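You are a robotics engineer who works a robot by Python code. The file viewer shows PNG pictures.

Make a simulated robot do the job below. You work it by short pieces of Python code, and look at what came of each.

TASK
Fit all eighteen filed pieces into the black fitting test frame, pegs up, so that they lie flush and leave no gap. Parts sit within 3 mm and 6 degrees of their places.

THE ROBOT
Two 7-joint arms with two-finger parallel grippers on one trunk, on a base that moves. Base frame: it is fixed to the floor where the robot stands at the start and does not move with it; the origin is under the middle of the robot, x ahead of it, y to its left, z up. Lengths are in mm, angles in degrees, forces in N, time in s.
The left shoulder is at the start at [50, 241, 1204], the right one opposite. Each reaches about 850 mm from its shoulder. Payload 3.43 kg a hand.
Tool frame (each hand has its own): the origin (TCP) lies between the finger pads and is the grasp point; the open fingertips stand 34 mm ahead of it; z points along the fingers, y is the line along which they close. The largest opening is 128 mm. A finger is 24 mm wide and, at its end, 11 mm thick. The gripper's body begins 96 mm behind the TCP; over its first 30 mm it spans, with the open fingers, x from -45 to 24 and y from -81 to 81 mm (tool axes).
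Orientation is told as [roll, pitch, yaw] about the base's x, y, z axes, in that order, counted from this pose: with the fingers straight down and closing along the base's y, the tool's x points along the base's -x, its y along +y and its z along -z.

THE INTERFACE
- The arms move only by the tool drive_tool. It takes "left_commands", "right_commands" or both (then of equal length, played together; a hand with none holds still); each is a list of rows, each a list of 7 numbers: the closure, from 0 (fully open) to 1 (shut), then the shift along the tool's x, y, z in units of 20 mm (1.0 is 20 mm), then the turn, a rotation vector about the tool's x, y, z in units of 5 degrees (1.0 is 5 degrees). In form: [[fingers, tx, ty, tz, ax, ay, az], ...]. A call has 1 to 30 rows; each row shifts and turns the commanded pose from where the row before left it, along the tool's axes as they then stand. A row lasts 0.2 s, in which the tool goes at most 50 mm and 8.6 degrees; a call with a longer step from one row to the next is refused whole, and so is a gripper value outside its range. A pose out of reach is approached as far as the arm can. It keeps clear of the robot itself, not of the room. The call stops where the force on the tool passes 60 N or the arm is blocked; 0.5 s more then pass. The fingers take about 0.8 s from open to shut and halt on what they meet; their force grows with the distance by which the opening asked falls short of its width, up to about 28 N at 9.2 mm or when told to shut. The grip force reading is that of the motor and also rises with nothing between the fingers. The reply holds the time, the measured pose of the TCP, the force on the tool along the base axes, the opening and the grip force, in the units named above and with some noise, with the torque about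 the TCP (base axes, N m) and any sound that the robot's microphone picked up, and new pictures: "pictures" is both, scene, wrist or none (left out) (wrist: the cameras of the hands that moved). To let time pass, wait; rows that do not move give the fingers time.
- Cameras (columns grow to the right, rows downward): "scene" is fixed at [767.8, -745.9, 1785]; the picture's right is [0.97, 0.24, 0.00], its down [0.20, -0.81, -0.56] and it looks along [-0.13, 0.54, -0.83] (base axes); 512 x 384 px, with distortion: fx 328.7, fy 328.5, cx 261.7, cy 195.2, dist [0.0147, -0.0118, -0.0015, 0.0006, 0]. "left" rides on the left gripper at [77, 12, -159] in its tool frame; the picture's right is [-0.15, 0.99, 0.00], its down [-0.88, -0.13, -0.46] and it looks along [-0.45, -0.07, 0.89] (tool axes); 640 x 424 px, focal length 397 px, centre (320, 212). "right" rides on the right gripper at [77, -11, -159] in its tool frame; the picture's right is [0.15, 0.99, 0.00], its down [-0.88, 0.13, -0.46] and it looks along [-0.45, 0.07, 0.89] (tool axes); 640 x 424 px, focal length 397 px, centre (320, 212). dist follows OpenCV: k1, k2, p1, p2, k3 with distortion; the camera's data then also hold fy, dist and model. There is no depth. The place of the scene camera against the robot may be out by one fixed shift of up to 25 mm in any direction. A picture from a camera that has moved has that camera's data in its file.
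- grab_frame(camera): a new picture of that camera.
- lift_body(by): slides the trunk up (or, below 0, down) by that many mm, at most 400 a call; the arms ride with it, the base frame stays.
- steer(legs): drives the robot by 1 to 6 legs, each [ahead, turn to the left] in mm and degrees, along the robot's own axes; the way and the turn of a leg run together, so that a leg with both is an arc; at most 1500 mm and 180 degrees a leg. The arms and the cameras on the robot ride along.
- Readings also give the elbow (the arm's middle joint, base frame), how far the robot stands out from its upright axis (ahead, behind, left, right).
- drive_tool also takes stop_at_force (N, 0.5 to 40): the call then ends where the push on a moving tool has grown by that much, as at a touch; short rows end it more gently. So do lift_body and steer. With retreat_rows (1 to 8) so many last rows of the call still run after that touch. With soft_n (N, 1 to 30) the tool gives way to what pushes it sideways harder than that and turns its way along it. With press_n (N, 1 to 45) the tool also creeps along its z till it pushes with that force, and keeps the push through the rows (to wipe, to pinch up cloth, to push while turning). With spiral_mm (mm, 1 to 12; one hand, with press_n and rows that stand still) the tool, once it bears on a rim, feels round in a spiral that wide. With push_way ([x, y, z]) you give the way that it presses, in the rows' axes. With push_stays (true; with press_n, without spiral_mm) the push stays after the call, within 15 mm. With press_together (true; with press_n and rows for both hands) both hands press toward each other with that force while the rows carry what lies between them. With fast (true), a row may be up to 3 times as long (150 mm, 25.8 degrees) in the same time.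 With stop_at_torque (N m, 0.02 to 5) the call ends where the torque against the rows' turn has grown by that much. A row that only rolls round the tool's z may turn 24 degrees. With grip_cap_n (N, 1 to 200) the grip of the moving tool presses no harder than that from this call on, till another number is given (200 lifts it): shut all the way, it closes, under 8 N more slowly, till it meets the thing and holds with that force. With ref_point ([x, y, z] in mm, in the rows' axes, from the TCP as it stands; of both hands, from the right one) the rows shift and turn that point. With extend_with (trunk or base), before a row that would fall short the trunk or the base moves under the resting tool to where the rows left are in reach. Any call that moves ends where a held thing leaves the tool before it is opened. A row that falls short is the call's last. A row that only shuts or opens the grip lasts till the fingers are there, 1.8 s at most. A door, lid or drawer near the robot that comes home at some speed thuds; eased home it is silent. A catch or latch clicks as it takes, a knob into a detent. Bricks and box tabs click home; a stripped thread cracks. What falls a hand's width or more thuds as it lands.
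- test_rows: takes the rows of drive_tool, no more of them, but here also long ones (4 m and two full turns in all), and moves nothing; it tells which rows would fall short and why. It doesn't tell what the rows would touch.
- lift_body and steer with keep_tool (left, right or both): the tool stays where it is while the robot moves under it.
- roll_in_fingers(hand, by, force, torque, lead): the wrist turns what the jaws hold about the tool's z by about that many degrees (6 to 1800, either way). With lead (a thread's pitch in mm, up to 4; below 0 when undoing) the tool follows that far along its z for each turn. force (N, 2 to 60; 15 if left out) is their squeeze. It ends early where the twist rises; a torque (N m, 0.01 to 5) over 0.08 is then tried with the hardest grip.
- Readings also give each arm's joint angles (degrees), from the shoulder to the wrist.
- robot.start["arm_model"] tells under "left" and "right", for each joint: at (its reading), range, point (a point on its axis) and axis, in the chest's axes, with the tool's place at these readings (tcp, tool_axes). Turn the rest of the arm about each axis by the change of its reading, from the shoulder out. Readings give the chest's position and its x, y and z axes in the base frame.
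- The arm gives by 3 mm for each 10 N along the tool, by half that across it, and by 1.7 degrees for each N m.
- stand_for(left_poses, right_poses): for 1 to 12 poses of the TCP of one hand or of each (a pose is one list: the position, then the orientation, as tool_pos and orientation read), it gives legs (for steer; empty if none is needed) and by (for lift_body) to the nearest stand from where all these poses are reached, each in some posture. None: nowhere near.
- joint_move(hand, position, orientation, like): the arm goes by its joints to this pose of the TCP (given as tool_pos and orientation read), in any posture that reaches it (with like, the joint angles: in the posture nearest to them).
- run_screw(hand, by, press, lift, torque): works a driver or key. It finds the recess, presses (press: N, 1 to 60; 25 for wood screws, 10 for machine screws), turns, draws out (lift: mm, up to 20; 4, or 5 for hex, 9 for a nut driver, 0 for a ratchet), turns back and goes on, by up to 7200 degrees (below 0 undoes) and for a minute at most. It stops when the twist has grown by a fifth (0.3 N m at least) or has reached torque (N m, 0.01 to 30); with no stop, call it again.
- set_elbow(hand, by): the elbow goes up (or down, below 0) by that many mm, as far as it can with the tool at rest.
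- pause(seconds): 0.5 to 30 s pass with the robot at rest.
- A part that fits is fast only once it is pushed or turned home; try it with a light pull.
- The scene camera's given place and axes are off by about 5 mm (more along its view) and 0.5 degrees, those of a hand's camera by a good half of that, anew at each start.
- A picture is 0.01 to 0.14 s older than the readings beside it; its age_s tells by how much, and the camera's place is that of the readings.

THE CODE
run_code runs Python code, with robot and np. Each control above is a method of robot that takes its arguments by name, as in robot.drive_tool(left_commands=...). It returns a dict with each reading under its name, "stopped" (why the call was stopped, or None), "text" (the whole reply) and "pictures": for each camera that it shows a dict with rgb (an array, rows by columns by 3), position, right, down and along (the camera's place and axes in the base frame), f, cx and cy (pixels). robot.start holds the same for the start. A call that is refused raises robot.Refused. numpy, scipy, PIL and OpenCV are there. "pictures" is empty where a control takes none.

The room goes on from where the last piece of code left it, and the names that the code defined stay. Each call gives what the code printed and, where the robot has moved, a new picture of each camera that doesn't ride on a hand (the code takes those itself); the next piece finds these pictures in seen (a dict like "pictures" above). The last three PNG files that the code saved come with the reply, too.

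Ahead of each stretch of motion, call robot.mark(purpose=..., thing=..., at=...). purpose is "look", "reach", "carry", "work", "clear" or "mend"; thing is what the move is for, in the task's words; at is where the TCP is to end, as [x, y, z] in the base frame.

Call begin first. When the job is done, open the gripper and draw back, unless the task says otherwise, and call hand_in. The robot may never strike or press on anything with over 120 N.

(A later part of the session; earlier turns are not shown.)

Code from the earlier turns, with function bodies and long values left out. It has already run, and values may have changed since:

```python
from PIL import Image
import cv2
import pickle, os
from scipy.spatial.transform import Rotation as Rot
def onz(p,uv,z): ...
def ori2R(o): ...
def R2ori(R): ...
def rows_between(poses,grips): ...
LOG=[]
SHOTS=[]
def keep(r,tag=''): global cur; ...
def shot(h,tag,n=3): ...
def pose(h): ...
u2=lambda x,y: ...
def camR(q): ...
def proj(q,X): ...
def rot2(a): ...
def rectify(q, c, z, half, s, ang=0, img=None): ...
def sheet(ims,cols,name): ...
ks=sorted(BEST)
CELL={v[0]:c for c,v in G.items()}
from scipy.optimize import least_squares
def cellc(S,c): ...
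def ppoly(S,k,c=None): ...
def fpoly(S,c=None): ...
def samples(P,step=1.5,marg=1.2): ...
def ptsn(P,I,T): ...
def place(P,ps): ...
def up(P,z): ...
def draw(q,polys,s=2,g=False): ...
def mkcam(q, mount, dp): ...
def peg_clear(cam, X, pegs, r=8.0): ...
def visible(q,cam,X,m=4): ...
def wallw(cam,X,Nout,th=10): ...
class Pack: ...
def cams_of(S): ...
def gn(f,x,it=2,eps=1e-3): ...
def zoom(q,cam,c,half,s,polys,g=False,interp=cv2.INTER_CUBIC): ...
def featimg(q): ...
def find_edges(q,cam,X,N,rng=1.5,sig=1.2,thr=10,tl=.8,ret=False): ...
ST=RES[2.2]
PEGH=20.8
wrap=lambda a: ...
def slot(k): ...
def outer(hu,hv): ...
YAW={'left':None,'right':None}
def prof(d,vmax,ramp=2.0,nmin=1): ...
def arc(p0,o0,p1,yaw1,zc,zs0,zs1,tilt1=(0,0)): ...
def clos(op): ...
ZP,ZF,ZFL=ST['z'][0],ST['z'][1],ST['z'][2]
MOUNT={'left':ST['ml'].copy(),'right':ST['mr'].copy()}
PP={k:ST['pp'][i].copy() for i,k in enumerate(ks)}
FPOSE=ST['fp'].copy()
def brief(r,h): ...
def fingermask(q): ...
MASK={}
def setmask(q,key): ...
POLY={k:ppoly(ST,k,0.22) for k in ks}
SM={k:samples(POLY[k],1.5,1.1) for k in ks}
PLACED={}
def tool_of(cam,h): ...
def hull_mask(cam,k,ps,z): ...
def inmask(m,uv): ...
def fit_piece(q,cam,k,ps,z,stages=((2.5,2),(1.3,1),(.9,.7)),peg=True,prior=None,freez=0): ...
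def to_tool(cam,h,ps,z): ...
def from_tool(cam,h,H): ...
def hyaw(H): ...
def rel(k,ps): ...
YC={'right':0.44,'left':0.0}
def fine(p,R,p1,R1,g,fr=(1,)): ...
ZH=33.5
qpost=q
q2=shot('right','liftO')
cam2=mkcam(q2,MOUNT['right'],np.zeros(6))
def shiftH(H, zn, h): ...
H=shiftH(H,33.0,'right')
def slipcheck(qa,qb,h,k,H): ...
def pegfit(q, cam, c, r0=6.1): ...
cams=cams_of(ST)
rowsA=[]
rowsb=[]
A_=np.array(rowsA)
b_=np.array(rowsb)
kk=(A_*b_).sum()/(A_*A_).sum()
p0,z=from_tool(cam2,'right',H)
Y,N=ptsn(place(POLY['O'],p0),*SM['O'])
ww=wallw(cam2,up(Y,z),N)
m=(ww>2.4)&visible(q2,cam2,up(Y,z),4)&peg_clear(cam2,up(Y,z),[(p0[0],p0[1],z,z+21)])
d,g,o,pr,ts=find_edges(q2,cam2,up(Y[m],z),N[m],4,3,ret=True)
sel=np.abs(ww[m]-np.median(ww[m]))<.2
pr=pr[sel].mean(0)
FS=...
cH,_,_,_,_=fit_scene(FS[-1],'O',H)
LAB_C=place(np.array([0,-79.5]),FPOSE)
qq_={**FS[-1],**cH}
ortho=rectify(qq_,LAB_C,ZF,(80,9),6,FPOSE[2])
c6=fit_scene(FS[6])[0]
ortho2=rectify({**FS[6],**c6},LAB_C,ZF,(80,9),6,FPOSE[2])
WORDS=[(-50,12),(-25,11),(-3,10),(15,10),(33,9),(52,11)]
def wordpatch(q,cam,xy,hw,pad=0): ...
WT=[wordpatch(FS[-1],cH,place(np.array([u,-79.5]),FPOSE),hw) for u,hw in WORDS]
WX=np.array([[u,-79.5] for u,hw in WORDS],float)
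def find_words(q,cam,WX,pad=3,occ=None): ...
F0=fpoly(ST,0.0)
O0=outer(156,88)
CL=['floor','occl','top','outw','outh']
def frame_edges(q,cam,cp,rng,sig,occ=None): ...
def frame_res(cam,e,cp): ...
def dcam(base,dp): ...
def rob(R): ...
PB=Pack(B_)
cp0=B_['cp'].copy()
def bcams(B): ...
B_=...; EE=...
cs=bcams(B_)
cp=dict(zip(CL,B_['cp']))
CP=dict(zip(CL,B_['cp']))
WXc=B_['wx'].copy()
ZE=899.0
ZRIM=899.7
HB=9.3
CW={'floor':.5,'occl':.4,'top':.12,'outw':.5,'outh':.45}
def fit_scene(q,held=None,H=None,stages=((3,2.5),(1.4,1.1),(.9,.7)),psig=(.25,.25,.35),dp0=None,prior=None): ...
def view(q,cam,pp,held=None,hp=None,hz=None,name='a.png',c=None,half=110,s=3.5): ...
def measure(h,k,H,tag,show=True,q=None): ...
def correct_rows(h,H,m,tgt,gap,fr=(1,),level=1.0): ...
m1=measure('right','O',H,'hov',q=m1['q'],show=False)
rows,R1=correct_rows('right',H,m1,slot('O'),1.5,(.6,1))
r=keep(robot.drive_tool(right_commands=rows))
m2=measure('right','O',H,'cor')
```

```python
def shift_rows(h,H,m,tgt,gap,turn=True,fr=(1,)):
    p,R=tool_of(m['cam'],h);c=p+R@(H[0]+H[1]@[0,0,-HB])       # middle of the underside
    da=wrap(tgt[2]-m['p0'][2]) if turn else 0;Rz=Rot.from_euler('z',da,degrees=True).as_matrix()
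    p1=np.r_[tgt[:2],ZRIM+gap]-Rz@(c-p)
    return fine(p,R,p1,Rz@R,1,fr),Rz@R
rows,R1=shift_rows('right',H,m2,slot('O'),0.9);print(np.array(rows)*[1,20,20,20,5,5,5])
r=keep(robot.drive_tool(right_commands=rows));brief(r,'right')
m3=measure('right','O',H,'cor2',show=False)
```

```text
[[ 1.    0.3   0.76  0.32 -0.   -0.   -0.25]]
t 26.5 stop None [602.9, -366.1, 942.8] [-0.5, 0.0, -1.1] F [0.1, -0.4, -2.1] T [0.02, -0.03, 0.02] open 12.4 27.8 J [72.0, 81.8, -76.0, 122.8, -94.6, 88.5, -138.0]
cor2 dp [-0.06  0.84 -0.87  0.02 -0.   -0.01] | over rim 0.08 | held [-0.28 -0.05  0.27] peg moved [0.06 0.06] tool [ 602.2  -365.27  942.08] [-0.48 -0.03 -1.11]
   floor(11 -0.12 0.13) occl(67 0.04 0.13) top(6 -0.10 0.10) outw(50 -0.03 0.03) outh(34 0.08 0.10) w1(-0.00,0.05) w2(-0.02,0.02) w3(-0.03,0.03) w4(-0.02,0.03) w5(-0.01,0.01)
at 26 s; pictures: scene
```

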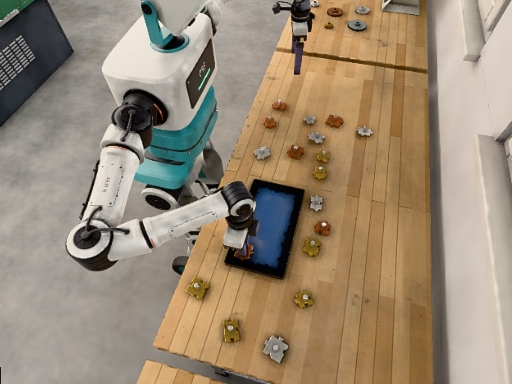

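```python
def sink(h,R,steps,f=3.0,pre=None):
    d=R.T@[0,0,-1.]
    rows=(pre or [])+[[1,*(d*s/20),0,0,0] for s in steps]
    r=keep(robot.drive_tool(**{h+'_commands':rows},stop_at_force=f));brief(r,h);return r
r=sink('right',tool_of(m3['cam'],'right')[1],[1,1.2,1.8,2,2,1.4,1,1,1])
m4=measure('right','O',H,'seat')
```

```text
t 28.8 stop stopped in row 9 (right hand): the force on the tool changed by as much as was asked; the commanded pose now lies on the row's line, as far along as the tool got [602.6, -365.8, 933.1] [-0.6, -0.1, -1.0] F [-0.7, -0.4, -2.0] T [0.0, -0.02, 0.02] open 12.4 28.1 J [70.9, 81.6, -76.6, 122.6, -95.7, 87.1, -138.0]
["stopped in row 9 (right hand): the force on the tool changed by as much as was asked; the commanded pose now lies on the row's line, as far along as the tool got"]
seat dp [ 0.24  0.63  0.07  0.05  0.   -0.07] | over rim -9.07 | held [-0.42  0.07  0.28] peg moved [ 0.15 -0.05] tool [ 602.31 -365.12  932.94] [-0.49 -0.05 -1.11]
   occl(63 0.03 0.11) top(6 -0.05 0.06) outw(49 -0.02 0.03) outh(32 0.03 0.08) w1(-0.02,-0.03) w2(-0.00,-0.00) w3(-0.03,0.02) w4(-0.01,0.04) w5(-0.03,0.03)
at 29 s; pictures: scene, a.png
```

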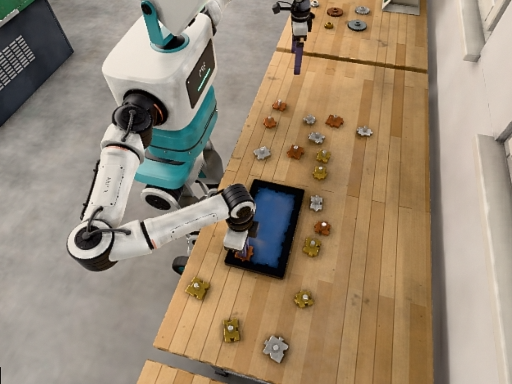

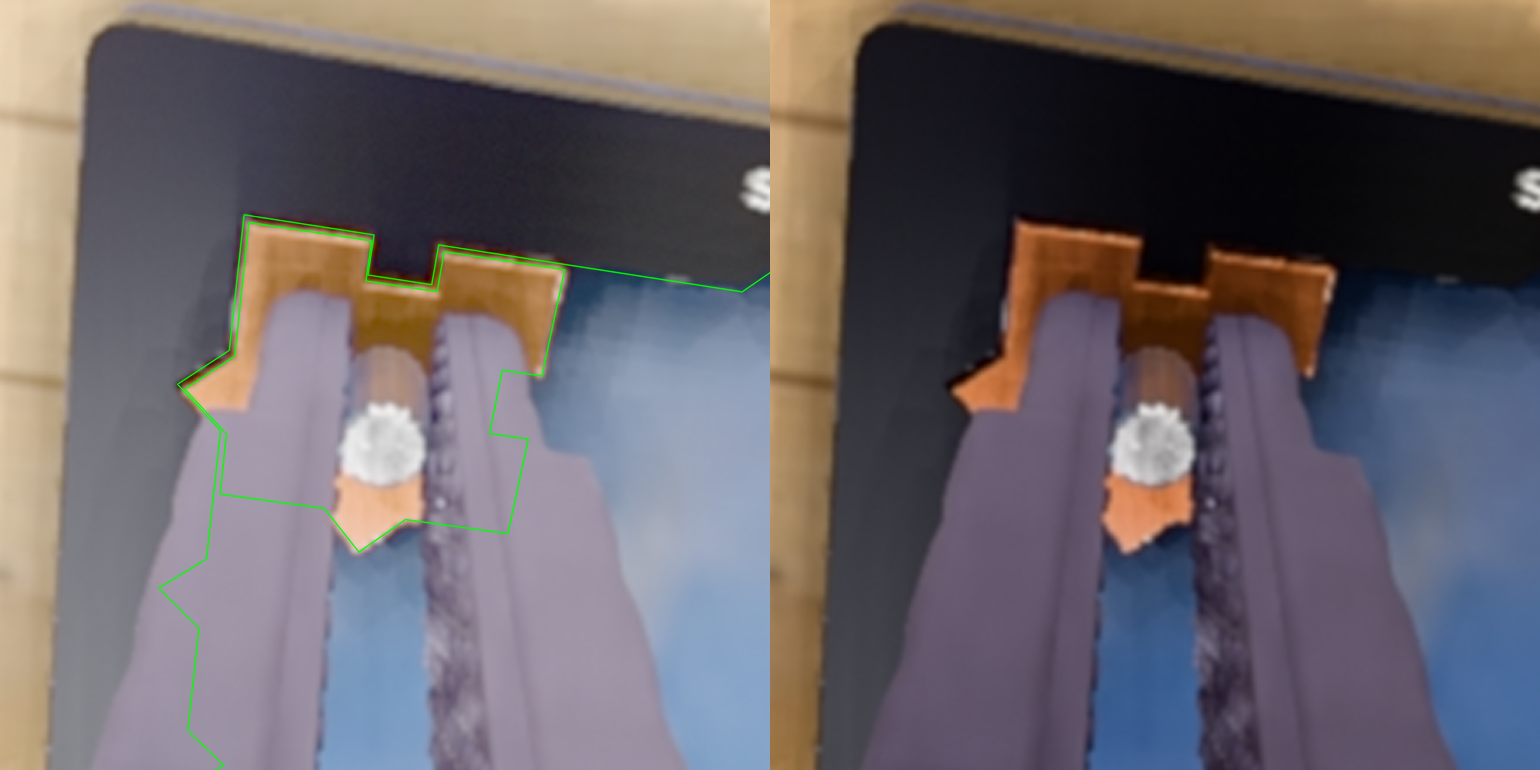

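```python
CMD={}
def measured(h):
    p,o=pose(h);return p,ori2R(o)
def drive(h,rows,quiet=False,**kw):
    if h not in CMD: CMD[h]=measured(h)
    r=keep(robot.drive_tool(**{h+'_commands':rows},**kw));p,R=CMD[h]
    for w in rows: p=p+R@(np.array(w[1:4])*20);R=R@Rot.from_rotvec(np.array(w[4:7])*5,degrees=True).as_matrix()
    pm,Rm=measured(h);e=Rot.from_matrix(Rm@R.T).as_rotvec()
    if r['stopped']: CMD[h]=(pm,Rm) if np.linalg.norm(e)>.02 else (pm,Rot.from_rotvec(.3*e).as_matrix()@R)
    else:
        if not quiet: print('   lag',pm-p,np.degrees(e))
        CMD[h]=(p+.2*(pm-p),Rot.from_rotvec(.2*e).as_matrix()@R)
    brief(r,h);return r
def here(h):
    if h not in CMD: CMD[h]=measured(h)
    p,R=CMD[h];o=R2ori(R);o[2]=YAW[h]+wrap(o[2]-YAW[h]);return p.copy(),o
OPN=22
def release(h,k,m,down=0.6):
    p,R=tool_of(m['cam'],h);robot.mark(purpose='clear',thing='filed piece',at=[float(v) for v in p])
    d=R.T@[0,0,-down]
    r=drive(h,([[1,*(d/20),0,0,0]] if down>.2 else [])+[[clos(OPN),0,0,0,0,0,0]],quiet=True)
    q=shot(h,'rel'+k,4)
    if (h,OPN) not in MASK:
        mm=cv2.erode((MASK[h,'shut']>0).astype(np.uint8),np.ones((5,25)));MASK[h,OPN]=cv2.distanceTransform(np.pad(mm,1,constant_values=1),cv2.DIST_L2,5)[1:-1,1:-1]
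    setmask(q,OPN);PLACED.update(m['pp']);PLACED[k]=m['p0'].copy()
    cam,dp,pp,info,X=fit_scene(q);PLACED.update(pp);print('  ',info);print('released',k,rel(k,m['p0']),'->',rel(k,pp[k]))
    view(q,cam,pp,c=[*pp[k][:2],ZE],name='b.png');return q,cam
def reach(h,k,yaw,op=76,zh=None,op0=OPN,purpose='reach',test=False):
    p,o=here(h);T=np.r_[PP[k][:2],ZP+(ZH+3 if zh is None else zh)]
    ps,a=arc(p,o,T,yaw,982,958,955);n=len(ps)-1
    g=[clos(op0) if op0 and i<a else clos(op) for i in range(n)]
    rows=rows_between(ps,g);tx=robot.test_rows(**{h+'_commands':rows})['text']
    if 'short' in tx or test: print(n,tx);return None
    robot.mark(purpose=purpose,thing='filed piece',at=[float(T[0]),float(T[1]),float(ZP+ZH)])
    r=drive(h,rows);YAW[h]=yaw;return r
ZH=33.6
def precheck(h,k,op=76):
    q=shot(h,'pre'+k,4);setmask(q,op);cam=mkcam(q,MOUNT[h],np.zeros(6))
    g=pegfit(q,cam,np.r_[PP[k][:2],ZP+PEGH+.3])
    ps,inf=fit_piece(q,cam,k,np.r_[g[:2],PP[k][2]] if 5.3<g[2]<6.8 else PP[k],ZP,stages=((2,1.6),(1.3,1),(.9,.7)));Hp=to_tool(cam,h,ps,ZP)
    print('pre',ps,'vs survey',ps-PP[k],'peg',g-[*ps[:2],0],inf['n'],'mad %.2f'%inf['mad'],'in hand',Hp[0],'%.2f'%hyaw(Hp),R2ori(tool_of(cam,h)[1]))
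    return dict(q=q,cam=cam,ps=ps,H=Hp,inf=inf)
def grip(h,k,pre):
    global qpost
    p,R=tool_of(pre['cam'],h);o=R2ori(R);R1=ori2R([.3*o[0],.3*o[1],o[2]]);p1=np.r_[pre['ps'][:2],ZP]-R1@[0,YC[h],ZH]
    r=drive(h,fine(p,R,p1,R1,clos(60))+[[1,0,0,0,0,0,0]]*2)
    q=shot(h,'post'+k,4);setmask(q,'shut');cam=mkcam(q,MOUNT[h],np.zeros(6));qpost=q
    p,R=tool_of(cam,h);g=pegfit(q,cam,np.r_[(p+R@[0,YC[h],ZH-PEGH])[:2],ZP+PEGH+.3])
    ps,inf=fit_piece(q,cam,k,np.r_[g[:2],pre['ps'][2]],ZP,stages=((1.2,.9),(.9,.7)),prior=np.array([.3,.3,.3]));Hh=to_tool(cam,h,ps,ZP)
    zn=.7*Hh[0][2]+.3*ZH;H_=shiftH(Hh,zn,h)
    print('post',ps,'peg',g-[*ps[:2],0],inf['n'],'mad %.2f'%inf['mad'],'in hand',Hh[0],'%.2f'%hyaw(Hh),'->',H_[0],'tilt',R2ori(R)[:2])
    sheet([zoom(pre['q'],pre['cam'],[*pre['ps'][:2],ZP],70,5,[up(place(POLY[k],pre['ps']),ZP)]),zoom(q,cam,[*ps[:2],ZP],70,5,[up(place(POLY[k],ps),ZP)])],2,'c.png')
    return H_
CMD['right']=(measured('right')[0],ori2R([-.1,-.05,-1.2]))
qr,camr=release('right','O',m4)
r=reach('right','K',5.5)
if r: pre=precheck('right','K');Image.fromarray(draw({**pre['q'],**pre['cam']},[up(place(POLY['K'],pre['ps']),ZP)])).save('a.png')
```

```text
t 29.7 stop None [603.0, -366.1, 932.2] [-0.4, 0.0, -1.1] F [0.0, 0.3, -0.3] T [-0.03, 0.02, 0.02] open 22.2 0.1 J [70.7, 81.6, -76.7, 122.5, -95.8, 86.9, -138.1]
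   floor(4 0.10 0.10) occl(63 0.04 0.15) top(5 -0.06 0.06) outw(48 -0.02 0.03) outh(27 0.00 0.08) w1(0.00,0.01) w2(0.00,0.01) w3(-0.02,0.00) w4(-0.02,0.02) w5(-0.03,0.01) O(48 -0.08 0.13)
released O [-0.42  0.07  0.28] -> [-0.32  0.3   0.36]
   lag [-0.12 -0.1  -1.16] [-0.19 -0.12 -0.  ]
t 33.0 stop None [782.6, -140.7, 927.3] [-0.2, -0.1, 5.5] F [-0.4, -0.4, 0.0] T [0.0, -0.02, 0.02] open 76.1 0.1 J [79.1, 26.8, -80.4, 79.4, -100.6, 92.9, -133.9]
pre [ 782.35 -141.94  -84.31] vs survey [-0.37 -1.34  0.02] peg [ 0.19 -0.17  5.77] 113 mad 0.16 in hand [-0.54 -1.6  35.78] -90.22 [-0.18  0.03  5.47]
at 33 s; pictures: scene, b.png, a.png
```

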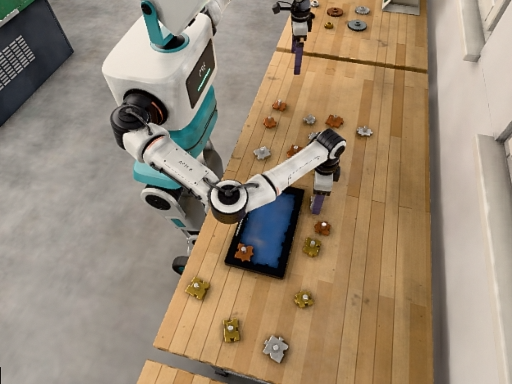

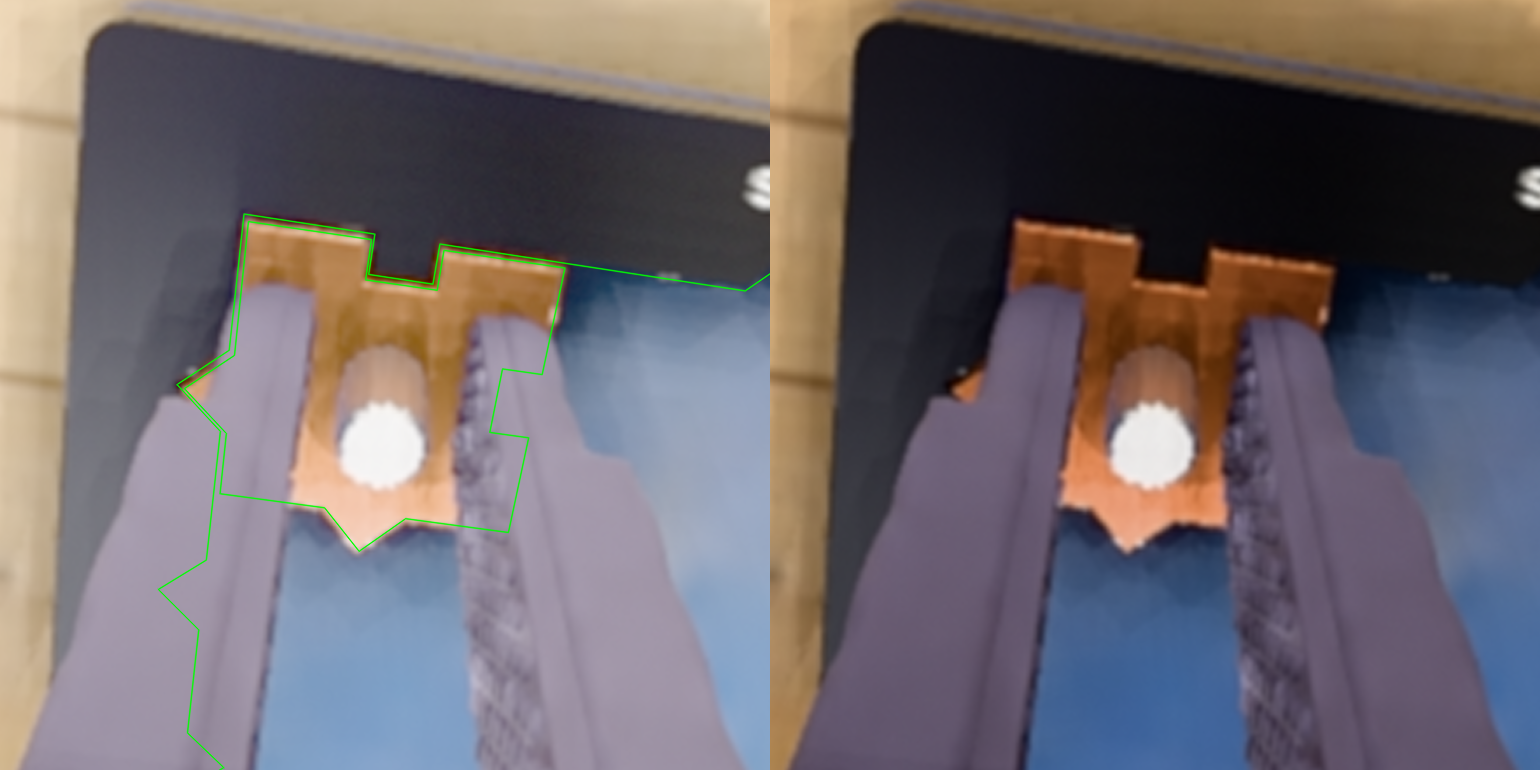

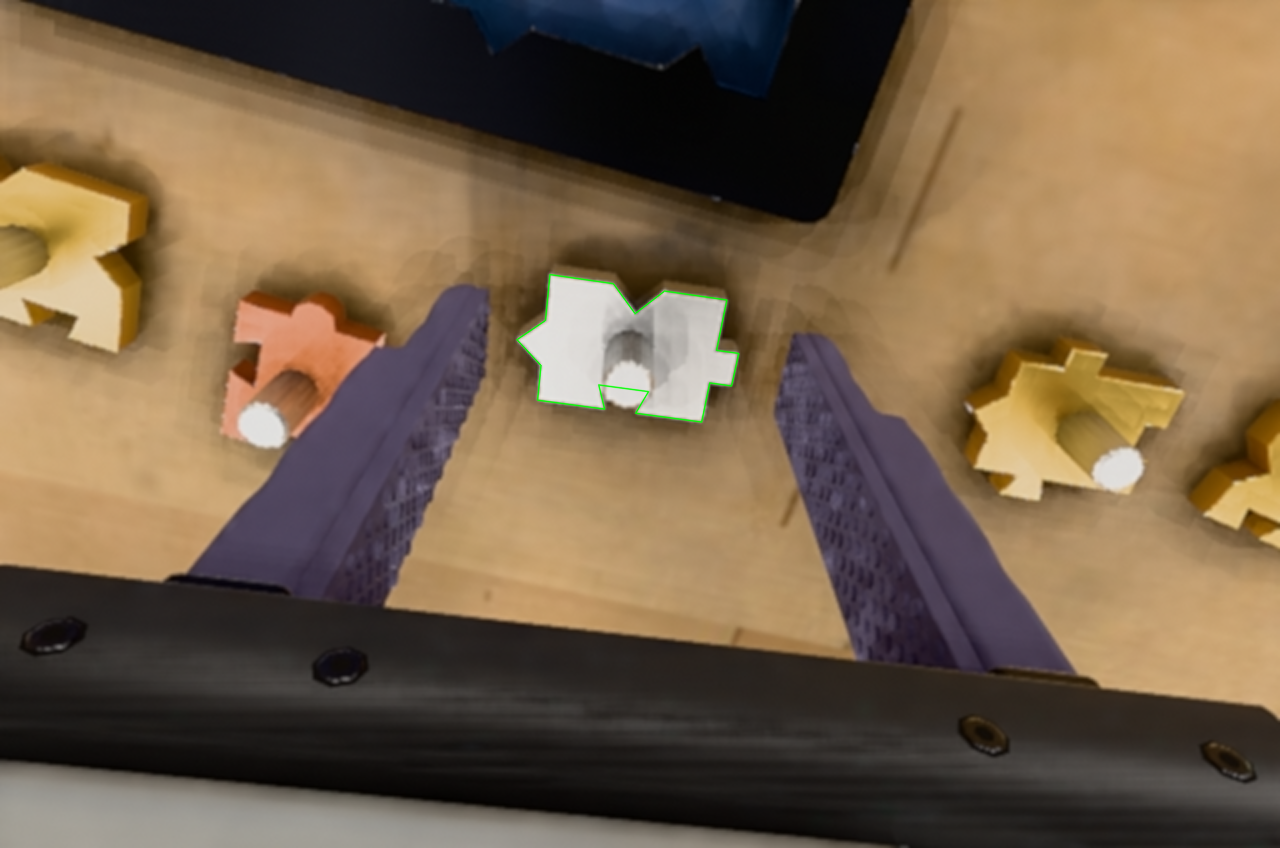

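```python
H=grip('right','K',pre)
```

```text
lag [-0.62 -0.43 -0.45] [-0.28 -0.09 -0.  ]
t 34.5 stop None [782.8, -143.1, 925.6] [-0.2, -0.1, 5.5] F [0.4, -1.5, 0.1] T [0.04, -0.01, 0.0] open 12.1 28.0 J [78.9, 27.0, -80.4, 79.4, -100.7, 92.6, -134.1]
post [ 783.18 -142.56  -83.94] peg [0.22 0.31 6.1 ] 76 mad 0.09 in hand [-0.72  0.32 33.89] -90.57 -> [-0.69  0.31 33.81] tilt [-0.16  0.01]
at 35 s; pictures: scene, c.png
```

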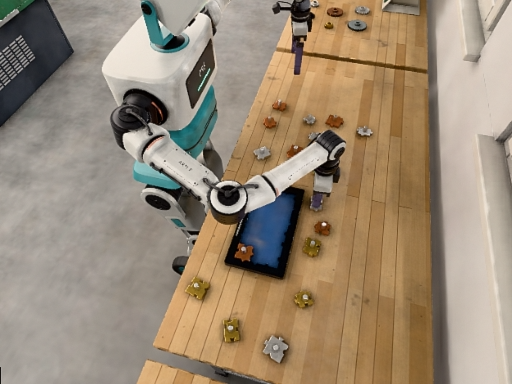

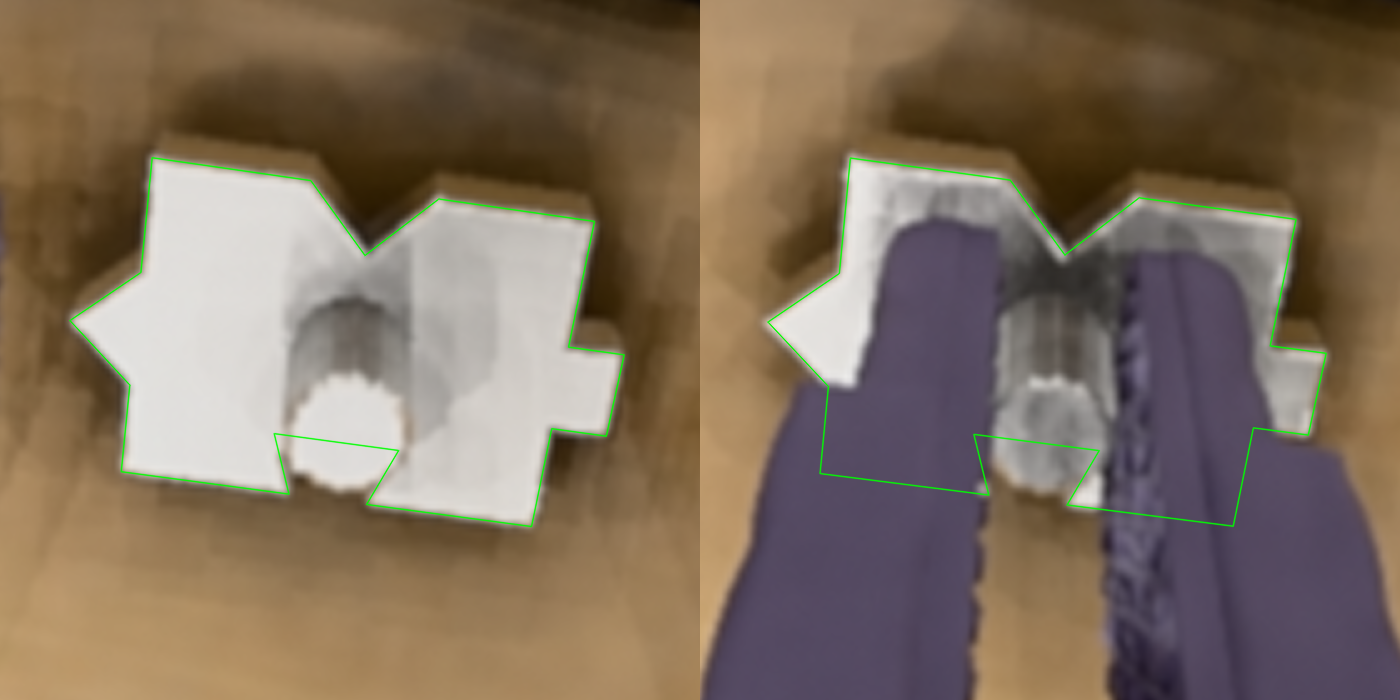

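```python
def arc(p0,o0,p1,yaw1,zc,zs0,zs1,tilt1=(0,0)):
    p0=np.array(p0,float);p1=np.array(p1,float);zc=max(zc,p0[2],p1[2])
    U=p0[2]+(zc-p0[2])*prof(zc-p0[2],21,3) if zc-p0[2]>1 else np.array([zc])
    D=zc+(p1[2]-zc)*prof(zc-p1[2],19,2.5) if zc-p1[2]>1 else np.array([p1[2]])
    dist=np.linalg.norm(p1[:2]-p0[:2]);dy=yaw1-o0[2]
    n=max(len(prof(dist,43,2.2)),len(prof(dy,8.4,1.2)))
    Hs=prof(dist,43,2.2,n);Ys=prof(dy,8.4,1.2,n)
    a=0 if p0[2]>=zs0 else int(np.argmax(U>=zs0))+1
    b=int((D>=zs1).sum())
    d0=max(a+n-b,len(U) if zc-p0[2]>1 else 0);tot=max(d0+len(D),a+n)
    out=[(p0,ori2R(o0))];o1=np.array([*tilt1,yaw1])
    for i in range(tot):
        z=D[min(i-d0,len(D)-1)] if i>=d0 else U[min(i,len(U)-1)]
        s,t=(0,0) if i<a else (Hs[min(i-a,n-1)],Ys[min(i-a,n-1)])
        out.append((np.r_[p0[:2]+(p1[:2]-p0[:2])*s,z],ori2R(np.array(o0)+(o1-o0)*t)))
    return out,a
AT={c:k for k,c in CELL.items()}
def target(k,pp,verbose=True):
    P=ppoly(ST,k,0);I,T=samples(P,1.0,.3);Y,N=ptsn(P,I,T);c0=cellc(ST,CELL[k]);ci,ri=CELL[k]
    own=np.full(len(Y),'',object)
    for d in [(1,0),(-1,0),(0,1),(0,-1)]:
        n=AT.get((ci+d[0],ri+d[1]))
        if n:
            Q=(ppoly(ST,n,0)+cellc(ST,CELL[n])-c0).astype(np.float32)
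            own[np.array([cv2.pointPolygonTest(Q,(float(a),float(b)),False)>0 for a,b in Y+.15*N])]=n
    own[own=='']='frame';g0=np.full(len(Y),.5);w=np.ones(len(Y));real=np.ones(len(Y),bool)
    for n in set(own)-{'frame'}:
        m=own==n
        if n in pp:
            e=rel(n,pp[n]);L=Y[m]+c0-cellc(ST,CELL[n]);g0[m]+=((e[:2]+np.radians(e[2])*np.c_[-L[:,1],L[:,0]])*N[m]).sum(1)
        else: w[m]=.35;real[m]=False
    gap=lambda v:g0-((v[:2]+np.radians(v[2])*np.c_[-Y[:,1],Y[:,0]])*N).sum(1)
    s=least_squares(lambda v:np.sqrt(w)*np.exp(-gap(v)/.4),np.zeros(3));v=s.x;sl=slot(k)
    if verbose: print('target',k,v,'least gap %.2f'%gap(v)[real].min())
    return np.r_[sl[:2]+rot2(FPOSE[2])@v[:2],sl[2]+v[2]],lambda ps:gap(rel(k,ps))[real].min()
def tool_for(h,H,ps,z):
    Rp=ori2R([0,0,0])@H[1];y0=np.degrees(np.arctan2(Rp[1,0],Rp[0,0]));yaw=ps[2]-y0
    return np.r_[ps[:2],z]-ori2R([0,0,yaw])@H[0],yaw
def carry(h,k,H,gap=3.5,turn=0):
    p,o=here(h);T,yaw=tool_for(h,H,target(k,PLACED,False)[0],ZRIM+HB+gap)
    yaw=o[2]+turn+wrap(yaw-o[2]-turn)
    ps,a=arc(p,o,T,yaw,985,958,971);rows=rows_between(ps,[1]*(len(ps)-1))
    tx=robot.test_rows(**{h+'_commands':rows})['text']
    if 'short' in tx or len(rows)>30: print(len(rows),tx);return None
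    robot.mark(purpose='carry',thing='filed piece',at=[float(T[0]),float(T[1]),float(ZE+H[0][2])])
    r=drive(h,rows);YAW[h]=yaw;return r
r=carry('right','K',H)
if r and not r['stopped']:
    m1=measure('right','K',H,'hov');tg,gapf=target('K',m1['pp']);print(gapf(m1['p0']))
```

```text
t 36.4 stop stopped in row 8 (right hand): the held thing left the tool; the commanded pose is now the measured one [766.4, -169.6, 985.7] [-0.2, -0.4, 4.2] F [0.6, -0.4, -0.6] T [0.03, 0.01, -0.02] open 0.0 21.7 J [83.4, 33.1, -77.3, 87.0, -96.5, 98.6, -131.4]
['stopped in row 8 (right hand): the held thing left the tool; the commanded pose is now the measured one']
at 36 s; pictures: scene
```

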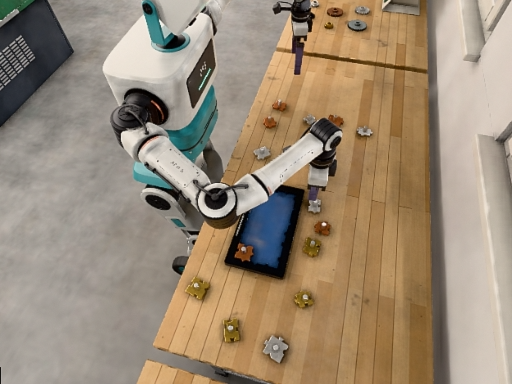

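```python
q=shot('right','lostK',4);q['free']=cv2.distanceTransform(np.pad(fingermask(q),1),cv2.DIST_L2,5)[1:-1,1:-1];cam=mkcam(q,MOUNT['right'],np.zeros(6))
Image.fromarray(draw({**q,**cam},[up(place(POLY[k],PP[k]),ZP) for k in 'KLMJ'])).save('a.png')
print(LOG[-1]['text'])
p,o=np.array([783.0,-142.8,925.7]),np.array([-.1,0,5.5]);T,yaw=tool_for('right',H,slot('K'),ZRIM+HB+3.5)
ps,a=arc(p,o,T,yaw,985,958,971);print(np.array([x[0] for x in ps]))
s_=shot('scene','sc',6);Image.fromarray(s_['rgb']).crop((275,165,355,245)).resize((800,800),Image.BICUBIC).save('b.png')
```

```text
t: 36.4
left_tool_pos: [600.5, 429.8, 1020.9]
left_orientation: [0.3, 0.1, 15.0]
left_wrist_force: [-0.2, -0.1, 0.5]
left_ft_torque: [0.03, 0.02, 0.02]
left_opening: 127.9
left_gripper_force: 0.1
left_joint angles: [107.6, 87.8, -97.8, 115.6, -85.3, 98.8, -137.1]
left_elbow: [331.2, 549.0, 1213.5]
right_tool_pos: [766.4, -169.6, 985.7]
right_orientation: [-0.2, -0.4, 4.2]
right_wrist_force: [0.6, -0.4, -0.6]
right_ft_torque: [0.03, 0.01, -0.02]
right_opening: 0.0
right_gripper_force: 21.7
right_joint angles: [83.4, 33.1, -77.3, 87.0, -96.5, 98.6, -131.4]
right_elbow: [571.7, -393.1, 1177.8]
right joints allow a turn about the tool's z of: [300.0, -40.0]
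trunk travel left (down, up): [-376.0, 25.0]
robot x, y, heading: [254.2, 1.2, -0.0]
stands out: [563.0, 280.0, 610.0, 462.0]
chest position: [250.1, 0.7, 1203.8]
chest axes: [[1.0, 0.0016, 0.0], [-0.0016, 1.0, -0.0001], [0.0, 0.0001, 1.0]]
stopped in row 8 (right hand): the held thing left the tool; the commanded pose is now the measured one
[[ 783.   -142.8   925.7 ]
 [ 783.   -142.8   929.32]
 [ 783.   -142.8   939.54]
 [ 783.   -142.8   956.34]
 [ 783.   -142.8   972.48]
 [ 777.82 -151.01  982.03]
 [ 763.24 -174.14  985.  ]
 [ 742.54 -206.97  985.  ]
 [ 721.83 -239.8   985.  ]
 [ 701.13 -272.63  985.  ]
 [ 680.43 -305.45  985.  ]
 [ 659.72 -338.28  985.  ]
 [ 646.08 -359.92  985.  ]
 [ 641.84 -366.64  979.68]
 [ 641.84 -366.64  964.69]
 [ 641.84 -366.64  950.66]
 [ 641.84 -366.64  946.31]]
at 36 s; pictures: a.png, b.png
```

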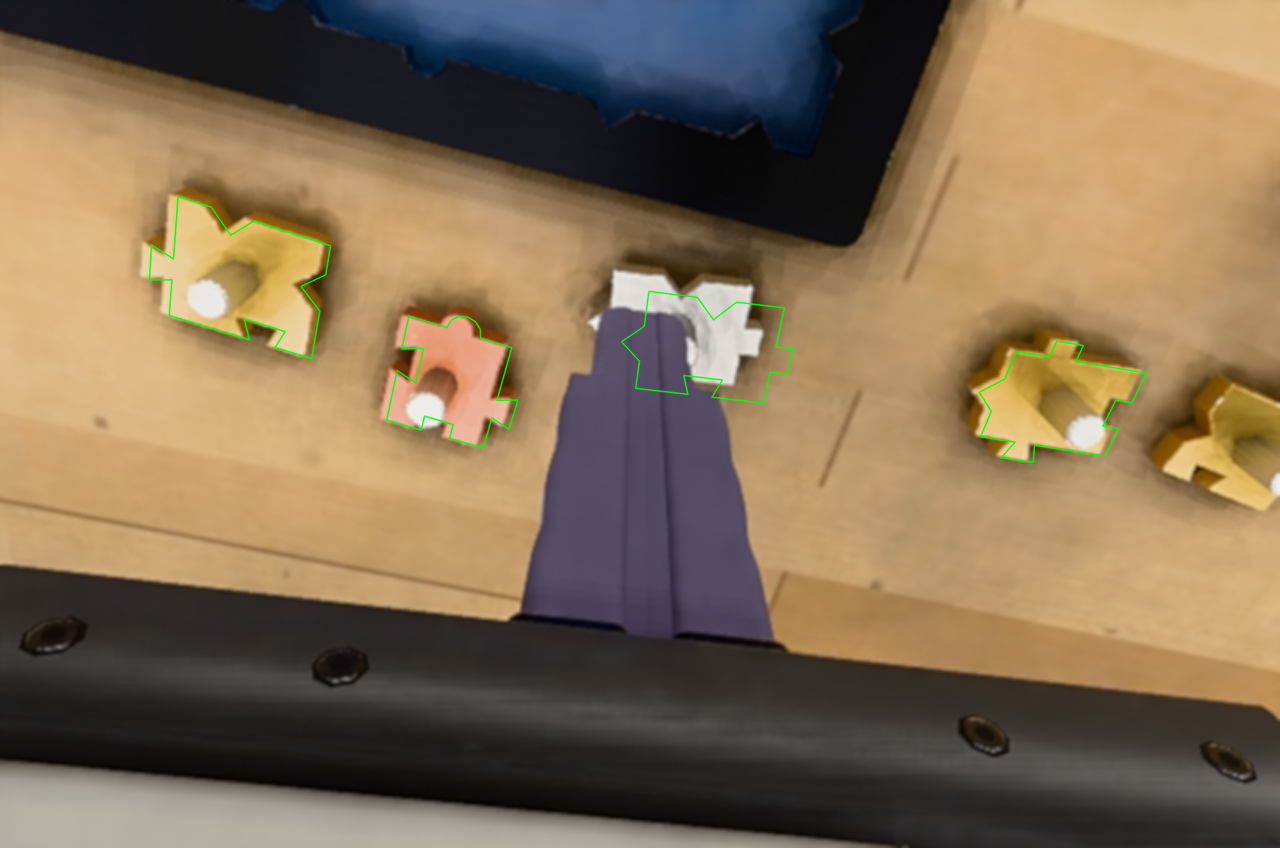

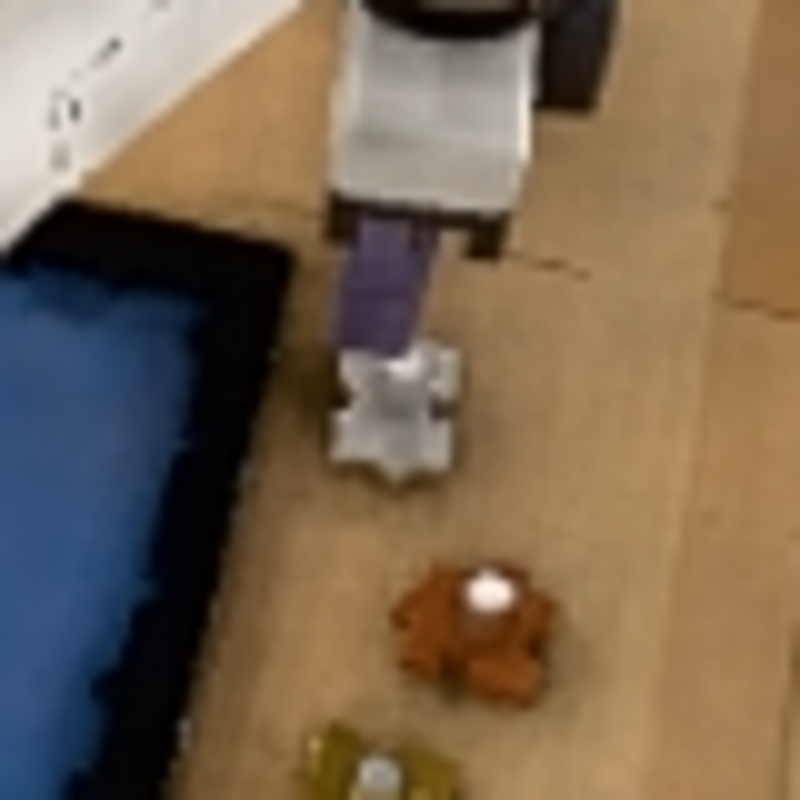

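```python
c=onz(cam,[u2(614,270),u2(752,286),u2(733,385)],ZP)[:,:2];print(c)
e=c[0]-c[1];ang=np.degrees(np.arctan2(e[1],e[0]));ctr=(c[0]+c[2])/2
ps,inf=fit_piece(q,cam,'K',[*ctr,ang],ZP);print(ps,inf['n'],inf['mad']);PP['K']=ps
CMD['right']=measured('right')
r=reach('right','K',round(ps[2]+90),op=26,op0=None,purpose='mend')
if r: pre=precheck('right','K',26);H=grip('right','K',pre) if False else None
Image.fromarray(zoom(pre['q'],pre['cam'],[*pre['ps'][:2],ZP],80,6,[up(place(POLY['K'],pre['ps']),ZP)])).save('a.png')
```

```text
[[ 762.92 -177.59]
 [ 758.04 -132.21]
 [ 793.94 -128.42]]
[ 778.52 -152.94  -84.39] 78 0.08078328483125549
   lag [ 0.18 -0.66 -1.66] [-0.31  0.07 -0.2 ]
t 37.8 stop None [778.7, -153.6, 926.8] [-0.3, 0.1, 5.8] F [0.9, -0.1, -1.1] T [-0.02, 0.0, -0.02] open 25.9 0.0 J [78.8, 29.0, -80.4, 81.2, -100.4, 92.8, -134.7]
pre [ 778.69 -152.31  -84.39] vs survey [ 0.17  0.63 -0.  ] peg [ 0.34 -0.38  5.88] 53 mad 0.09 in hand [-0.67  1.3  35.17] -89.79 [-0.23  0.17  5.82]
at 38 s; pictures: scene, a.png
```

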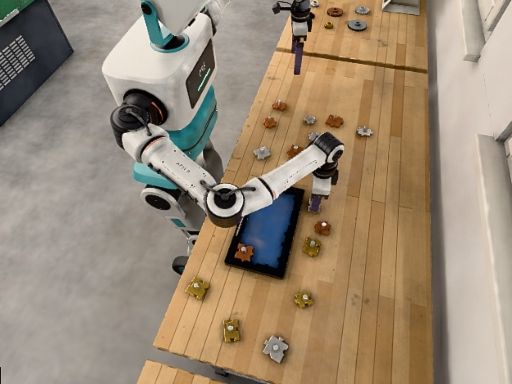

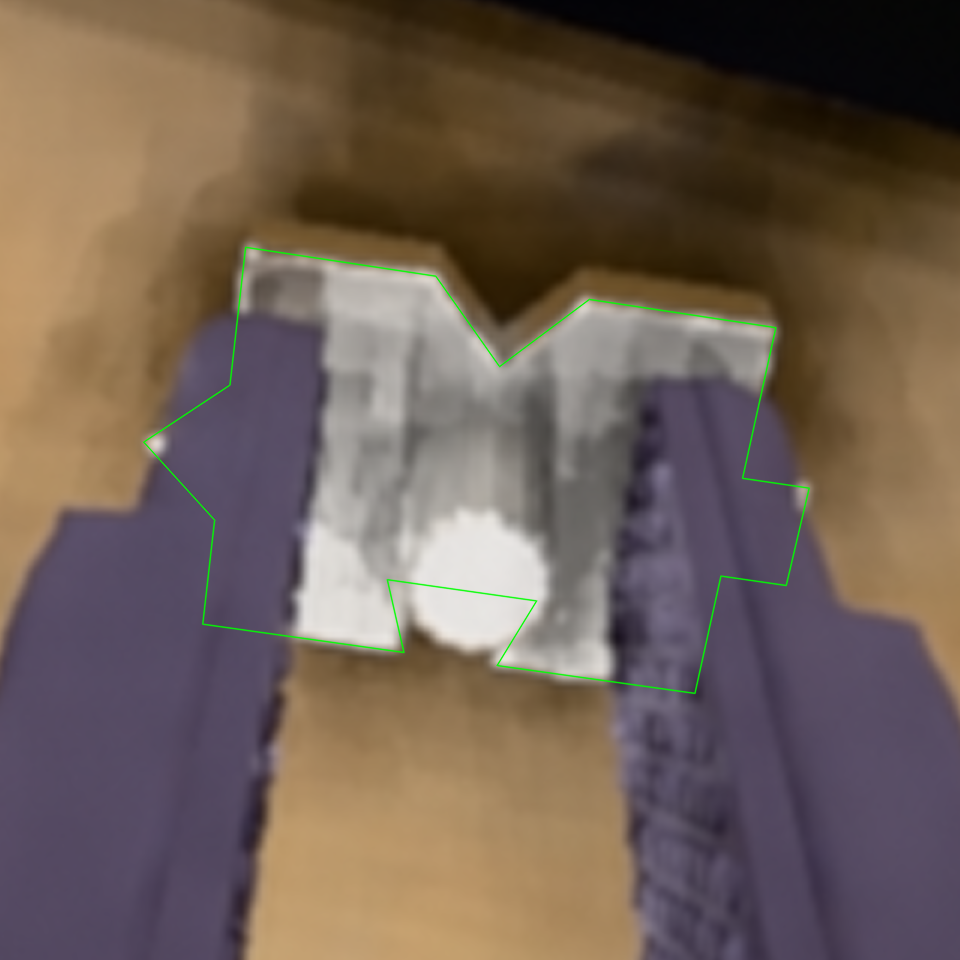

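```python
def grip(h,k,pre,g0=60):
    global qpost
    p,R=tool_of(pre['cam'],h);o=R2ori(R);R1=ori2R([.3*o[0],.3*o[1],o[2]]);p1=np.r_[pre['ps'][:2],ZP]-R1@[0,YC[h],ZH]
    r=drive(h,fine(p,R,p1,R1,clos(g0))+[[1,0,0,0,0,0,0]]*2)
    q=shot(h,'post'+k,4);setmask(q,'shut');cam=mkcam(q,MOUNT[h],np.zeros(6));qpost=q
    p,R=tool_of(cam,h);g=pegfit(q,cam,np.r_[(p+R@[0,YC[h],ZH-PEGH])[:2],ZP+PEGH+.3])
    ps,inf=fit_piece(q,cam,k,np.r_[g[:2],pre['ps'][2]],ZP,stages=((1.2,.9),(.9,.7)),prior=np.array([.3,.3,.3]));Hh=to_tool(cam,h,ps,ZP)
    zn=.7*Hh[0][2]+.3*ZH;H_=shiftH(Hh,zn,h)
    print('post',ps,'peg',g-[*ps[:2],0],inf['n'],'mad %.2f'%inf['mad'],'in hand',Hh[0],'%.2f'%hyaw(Hh),'->',H_[0],'tilt',R2ori(R)[:2])
    sheet([zoom(pre['q'],pre['cam'],[*pre['ps'][:2],ZP],70,5,[up(place(POLY[k],pre['ps']),ZP)]),zoom(q,cam,[*ps[:2],ZP],70,5,[up(place(POLY[k],ps),ZP)])],2,'c.png')
    return H_
H=grip('right','K',pre,26)
robot.mark(purpose='carry',thing='filed piece',at=[*slot('K')[:2],ZE+ZH])
r=drive('right',[[1,0,0,-d/20,0,0,0] for d in (2,5,7,8,8,7,4)])
q2=shot('right','liftK');cam2=mkcam(q2,MOUNT['right'],np.zeros(6));p0,z=from_tool(cam2,'right',H)
print(slipcheck(qpost,q2,'right','K',H))
Image.fromarray(zoom(q2,cam2,[*p0[:2],z],70,5,[up(place(POLY['K'],p0),z)])).save('a.png')
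```

```text
lag [-0.17 -0.36 -1.66] [ 0.22 -0.18 -0.06]
t 38.9 stop None [778.9, -152.6, 924.9] [0.3, -0.3, 5.9] F [0.2, 0.9, -0.5] T [0.01, 0.0, -0.04] open 12.0 28.0 J [78.5, 29.4, -80.2, 81.7, -100.5, 92.1, -134.6]
post [ 777.83 -151.9   -84.44] peg [ 0.48 -0.34  5.92] 76 mad 0.07 in hand [ 0.05  0.24 33.5 ] -89.72 -> [ 0.04  0.25 33.53] tilt [ 0.34 -0.27]
   lag [-0.55  1.92 -0.53] [ 0.18 -0.15 -0.05]
t 40.7 stop None [778.4, -150.5, 966.7] [0.3, -0.3, 5.9] F [0.6, 0.8, -1.0] T [0.01, 0.01, 0.0] open 12.0 28.0 J [82.2, 29.5, -78.4, 82.4, -97.8, 96.2, -134.0]
[array([-0.65, -0.01,  5.94]), array([-0.67,  0.28,  5.63])]
at 41 s; pictures: scene, c.png, a.png
```

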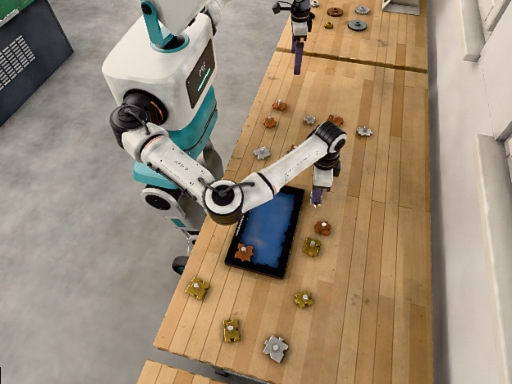

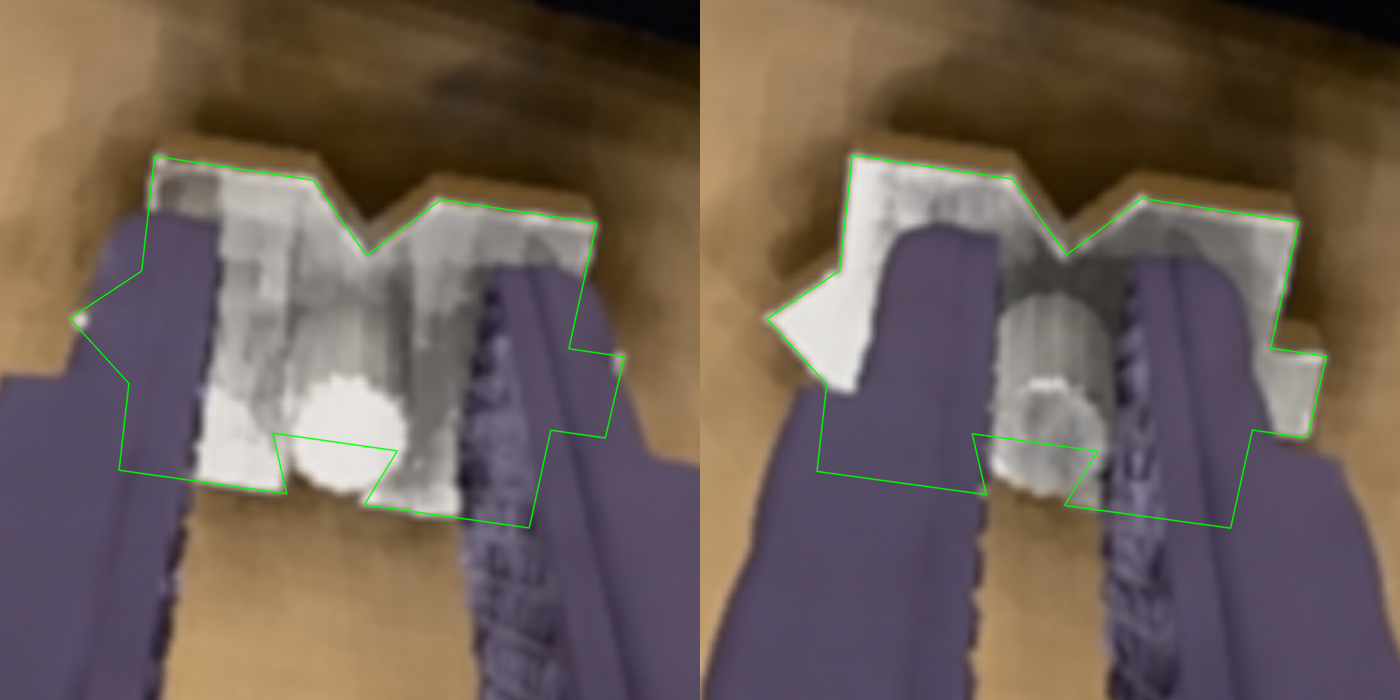

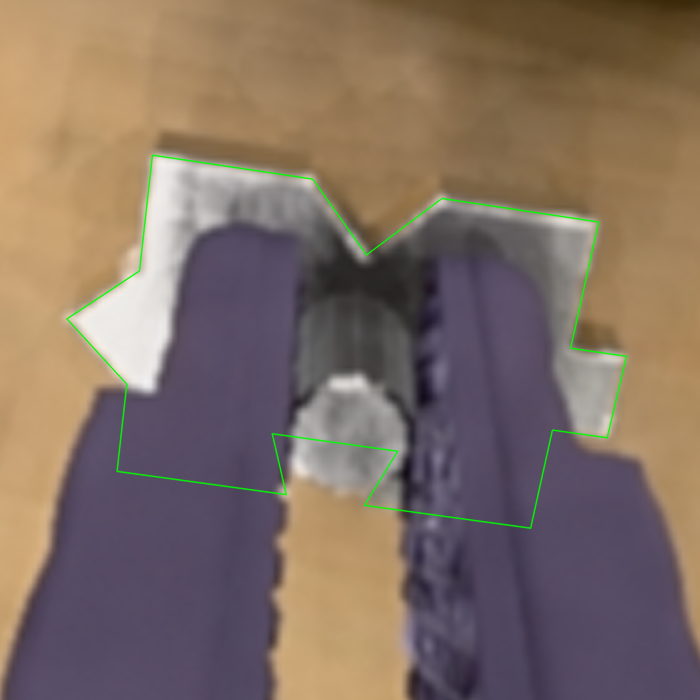

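```python
r=carry('right','K',H)
if r and not r['stopped']:
    m1=measure('right','K',H,'hov');tg,gapf=target('K',m1['pp']);print(gapf(m1['p0']))
```

```text
lag [ 1.98 -1.1  -0.03] [0.   0.3  0.26]
t 43.4 stop None [644.8, -367.5, 946.0] [0.0, 0.3, -0.8] F [1.1, -0.3, -1.9] T [-0.05, 0.0, -0.01] open 12.0 28.0 J [72.8, 75.0, -74.6, 113.4, -94.3, 90.9, -141.3]
hov dp [-0.39  0.43  0.26  0.01 -0.01  0.02] | over rim 3.15 | held [-0.36  1.28  0.2 ] peg moved [0.05 0.26] tool [ 644.05 -366.3   945.68] [ 0.07  0.33 -0.85]
   floor(82 -0.02 0.05) occl(62 0.04 0.15) top(80 0.33 0.44) outh(111 -0.06 0.10) w2(-0.00,-0.01) w3(-0.03,-0.02) w4(-0.03,0.02) w5(-0.03,0.02) O(116 0.02 0.09) pegO(0.41,-0.26)
   O[-0.25  0.42  0.41]
target K [-0.21  0.3   0.05] least gap 0.23
-0.2618585508057185
at 43 s; pictures: scene, a.png
```

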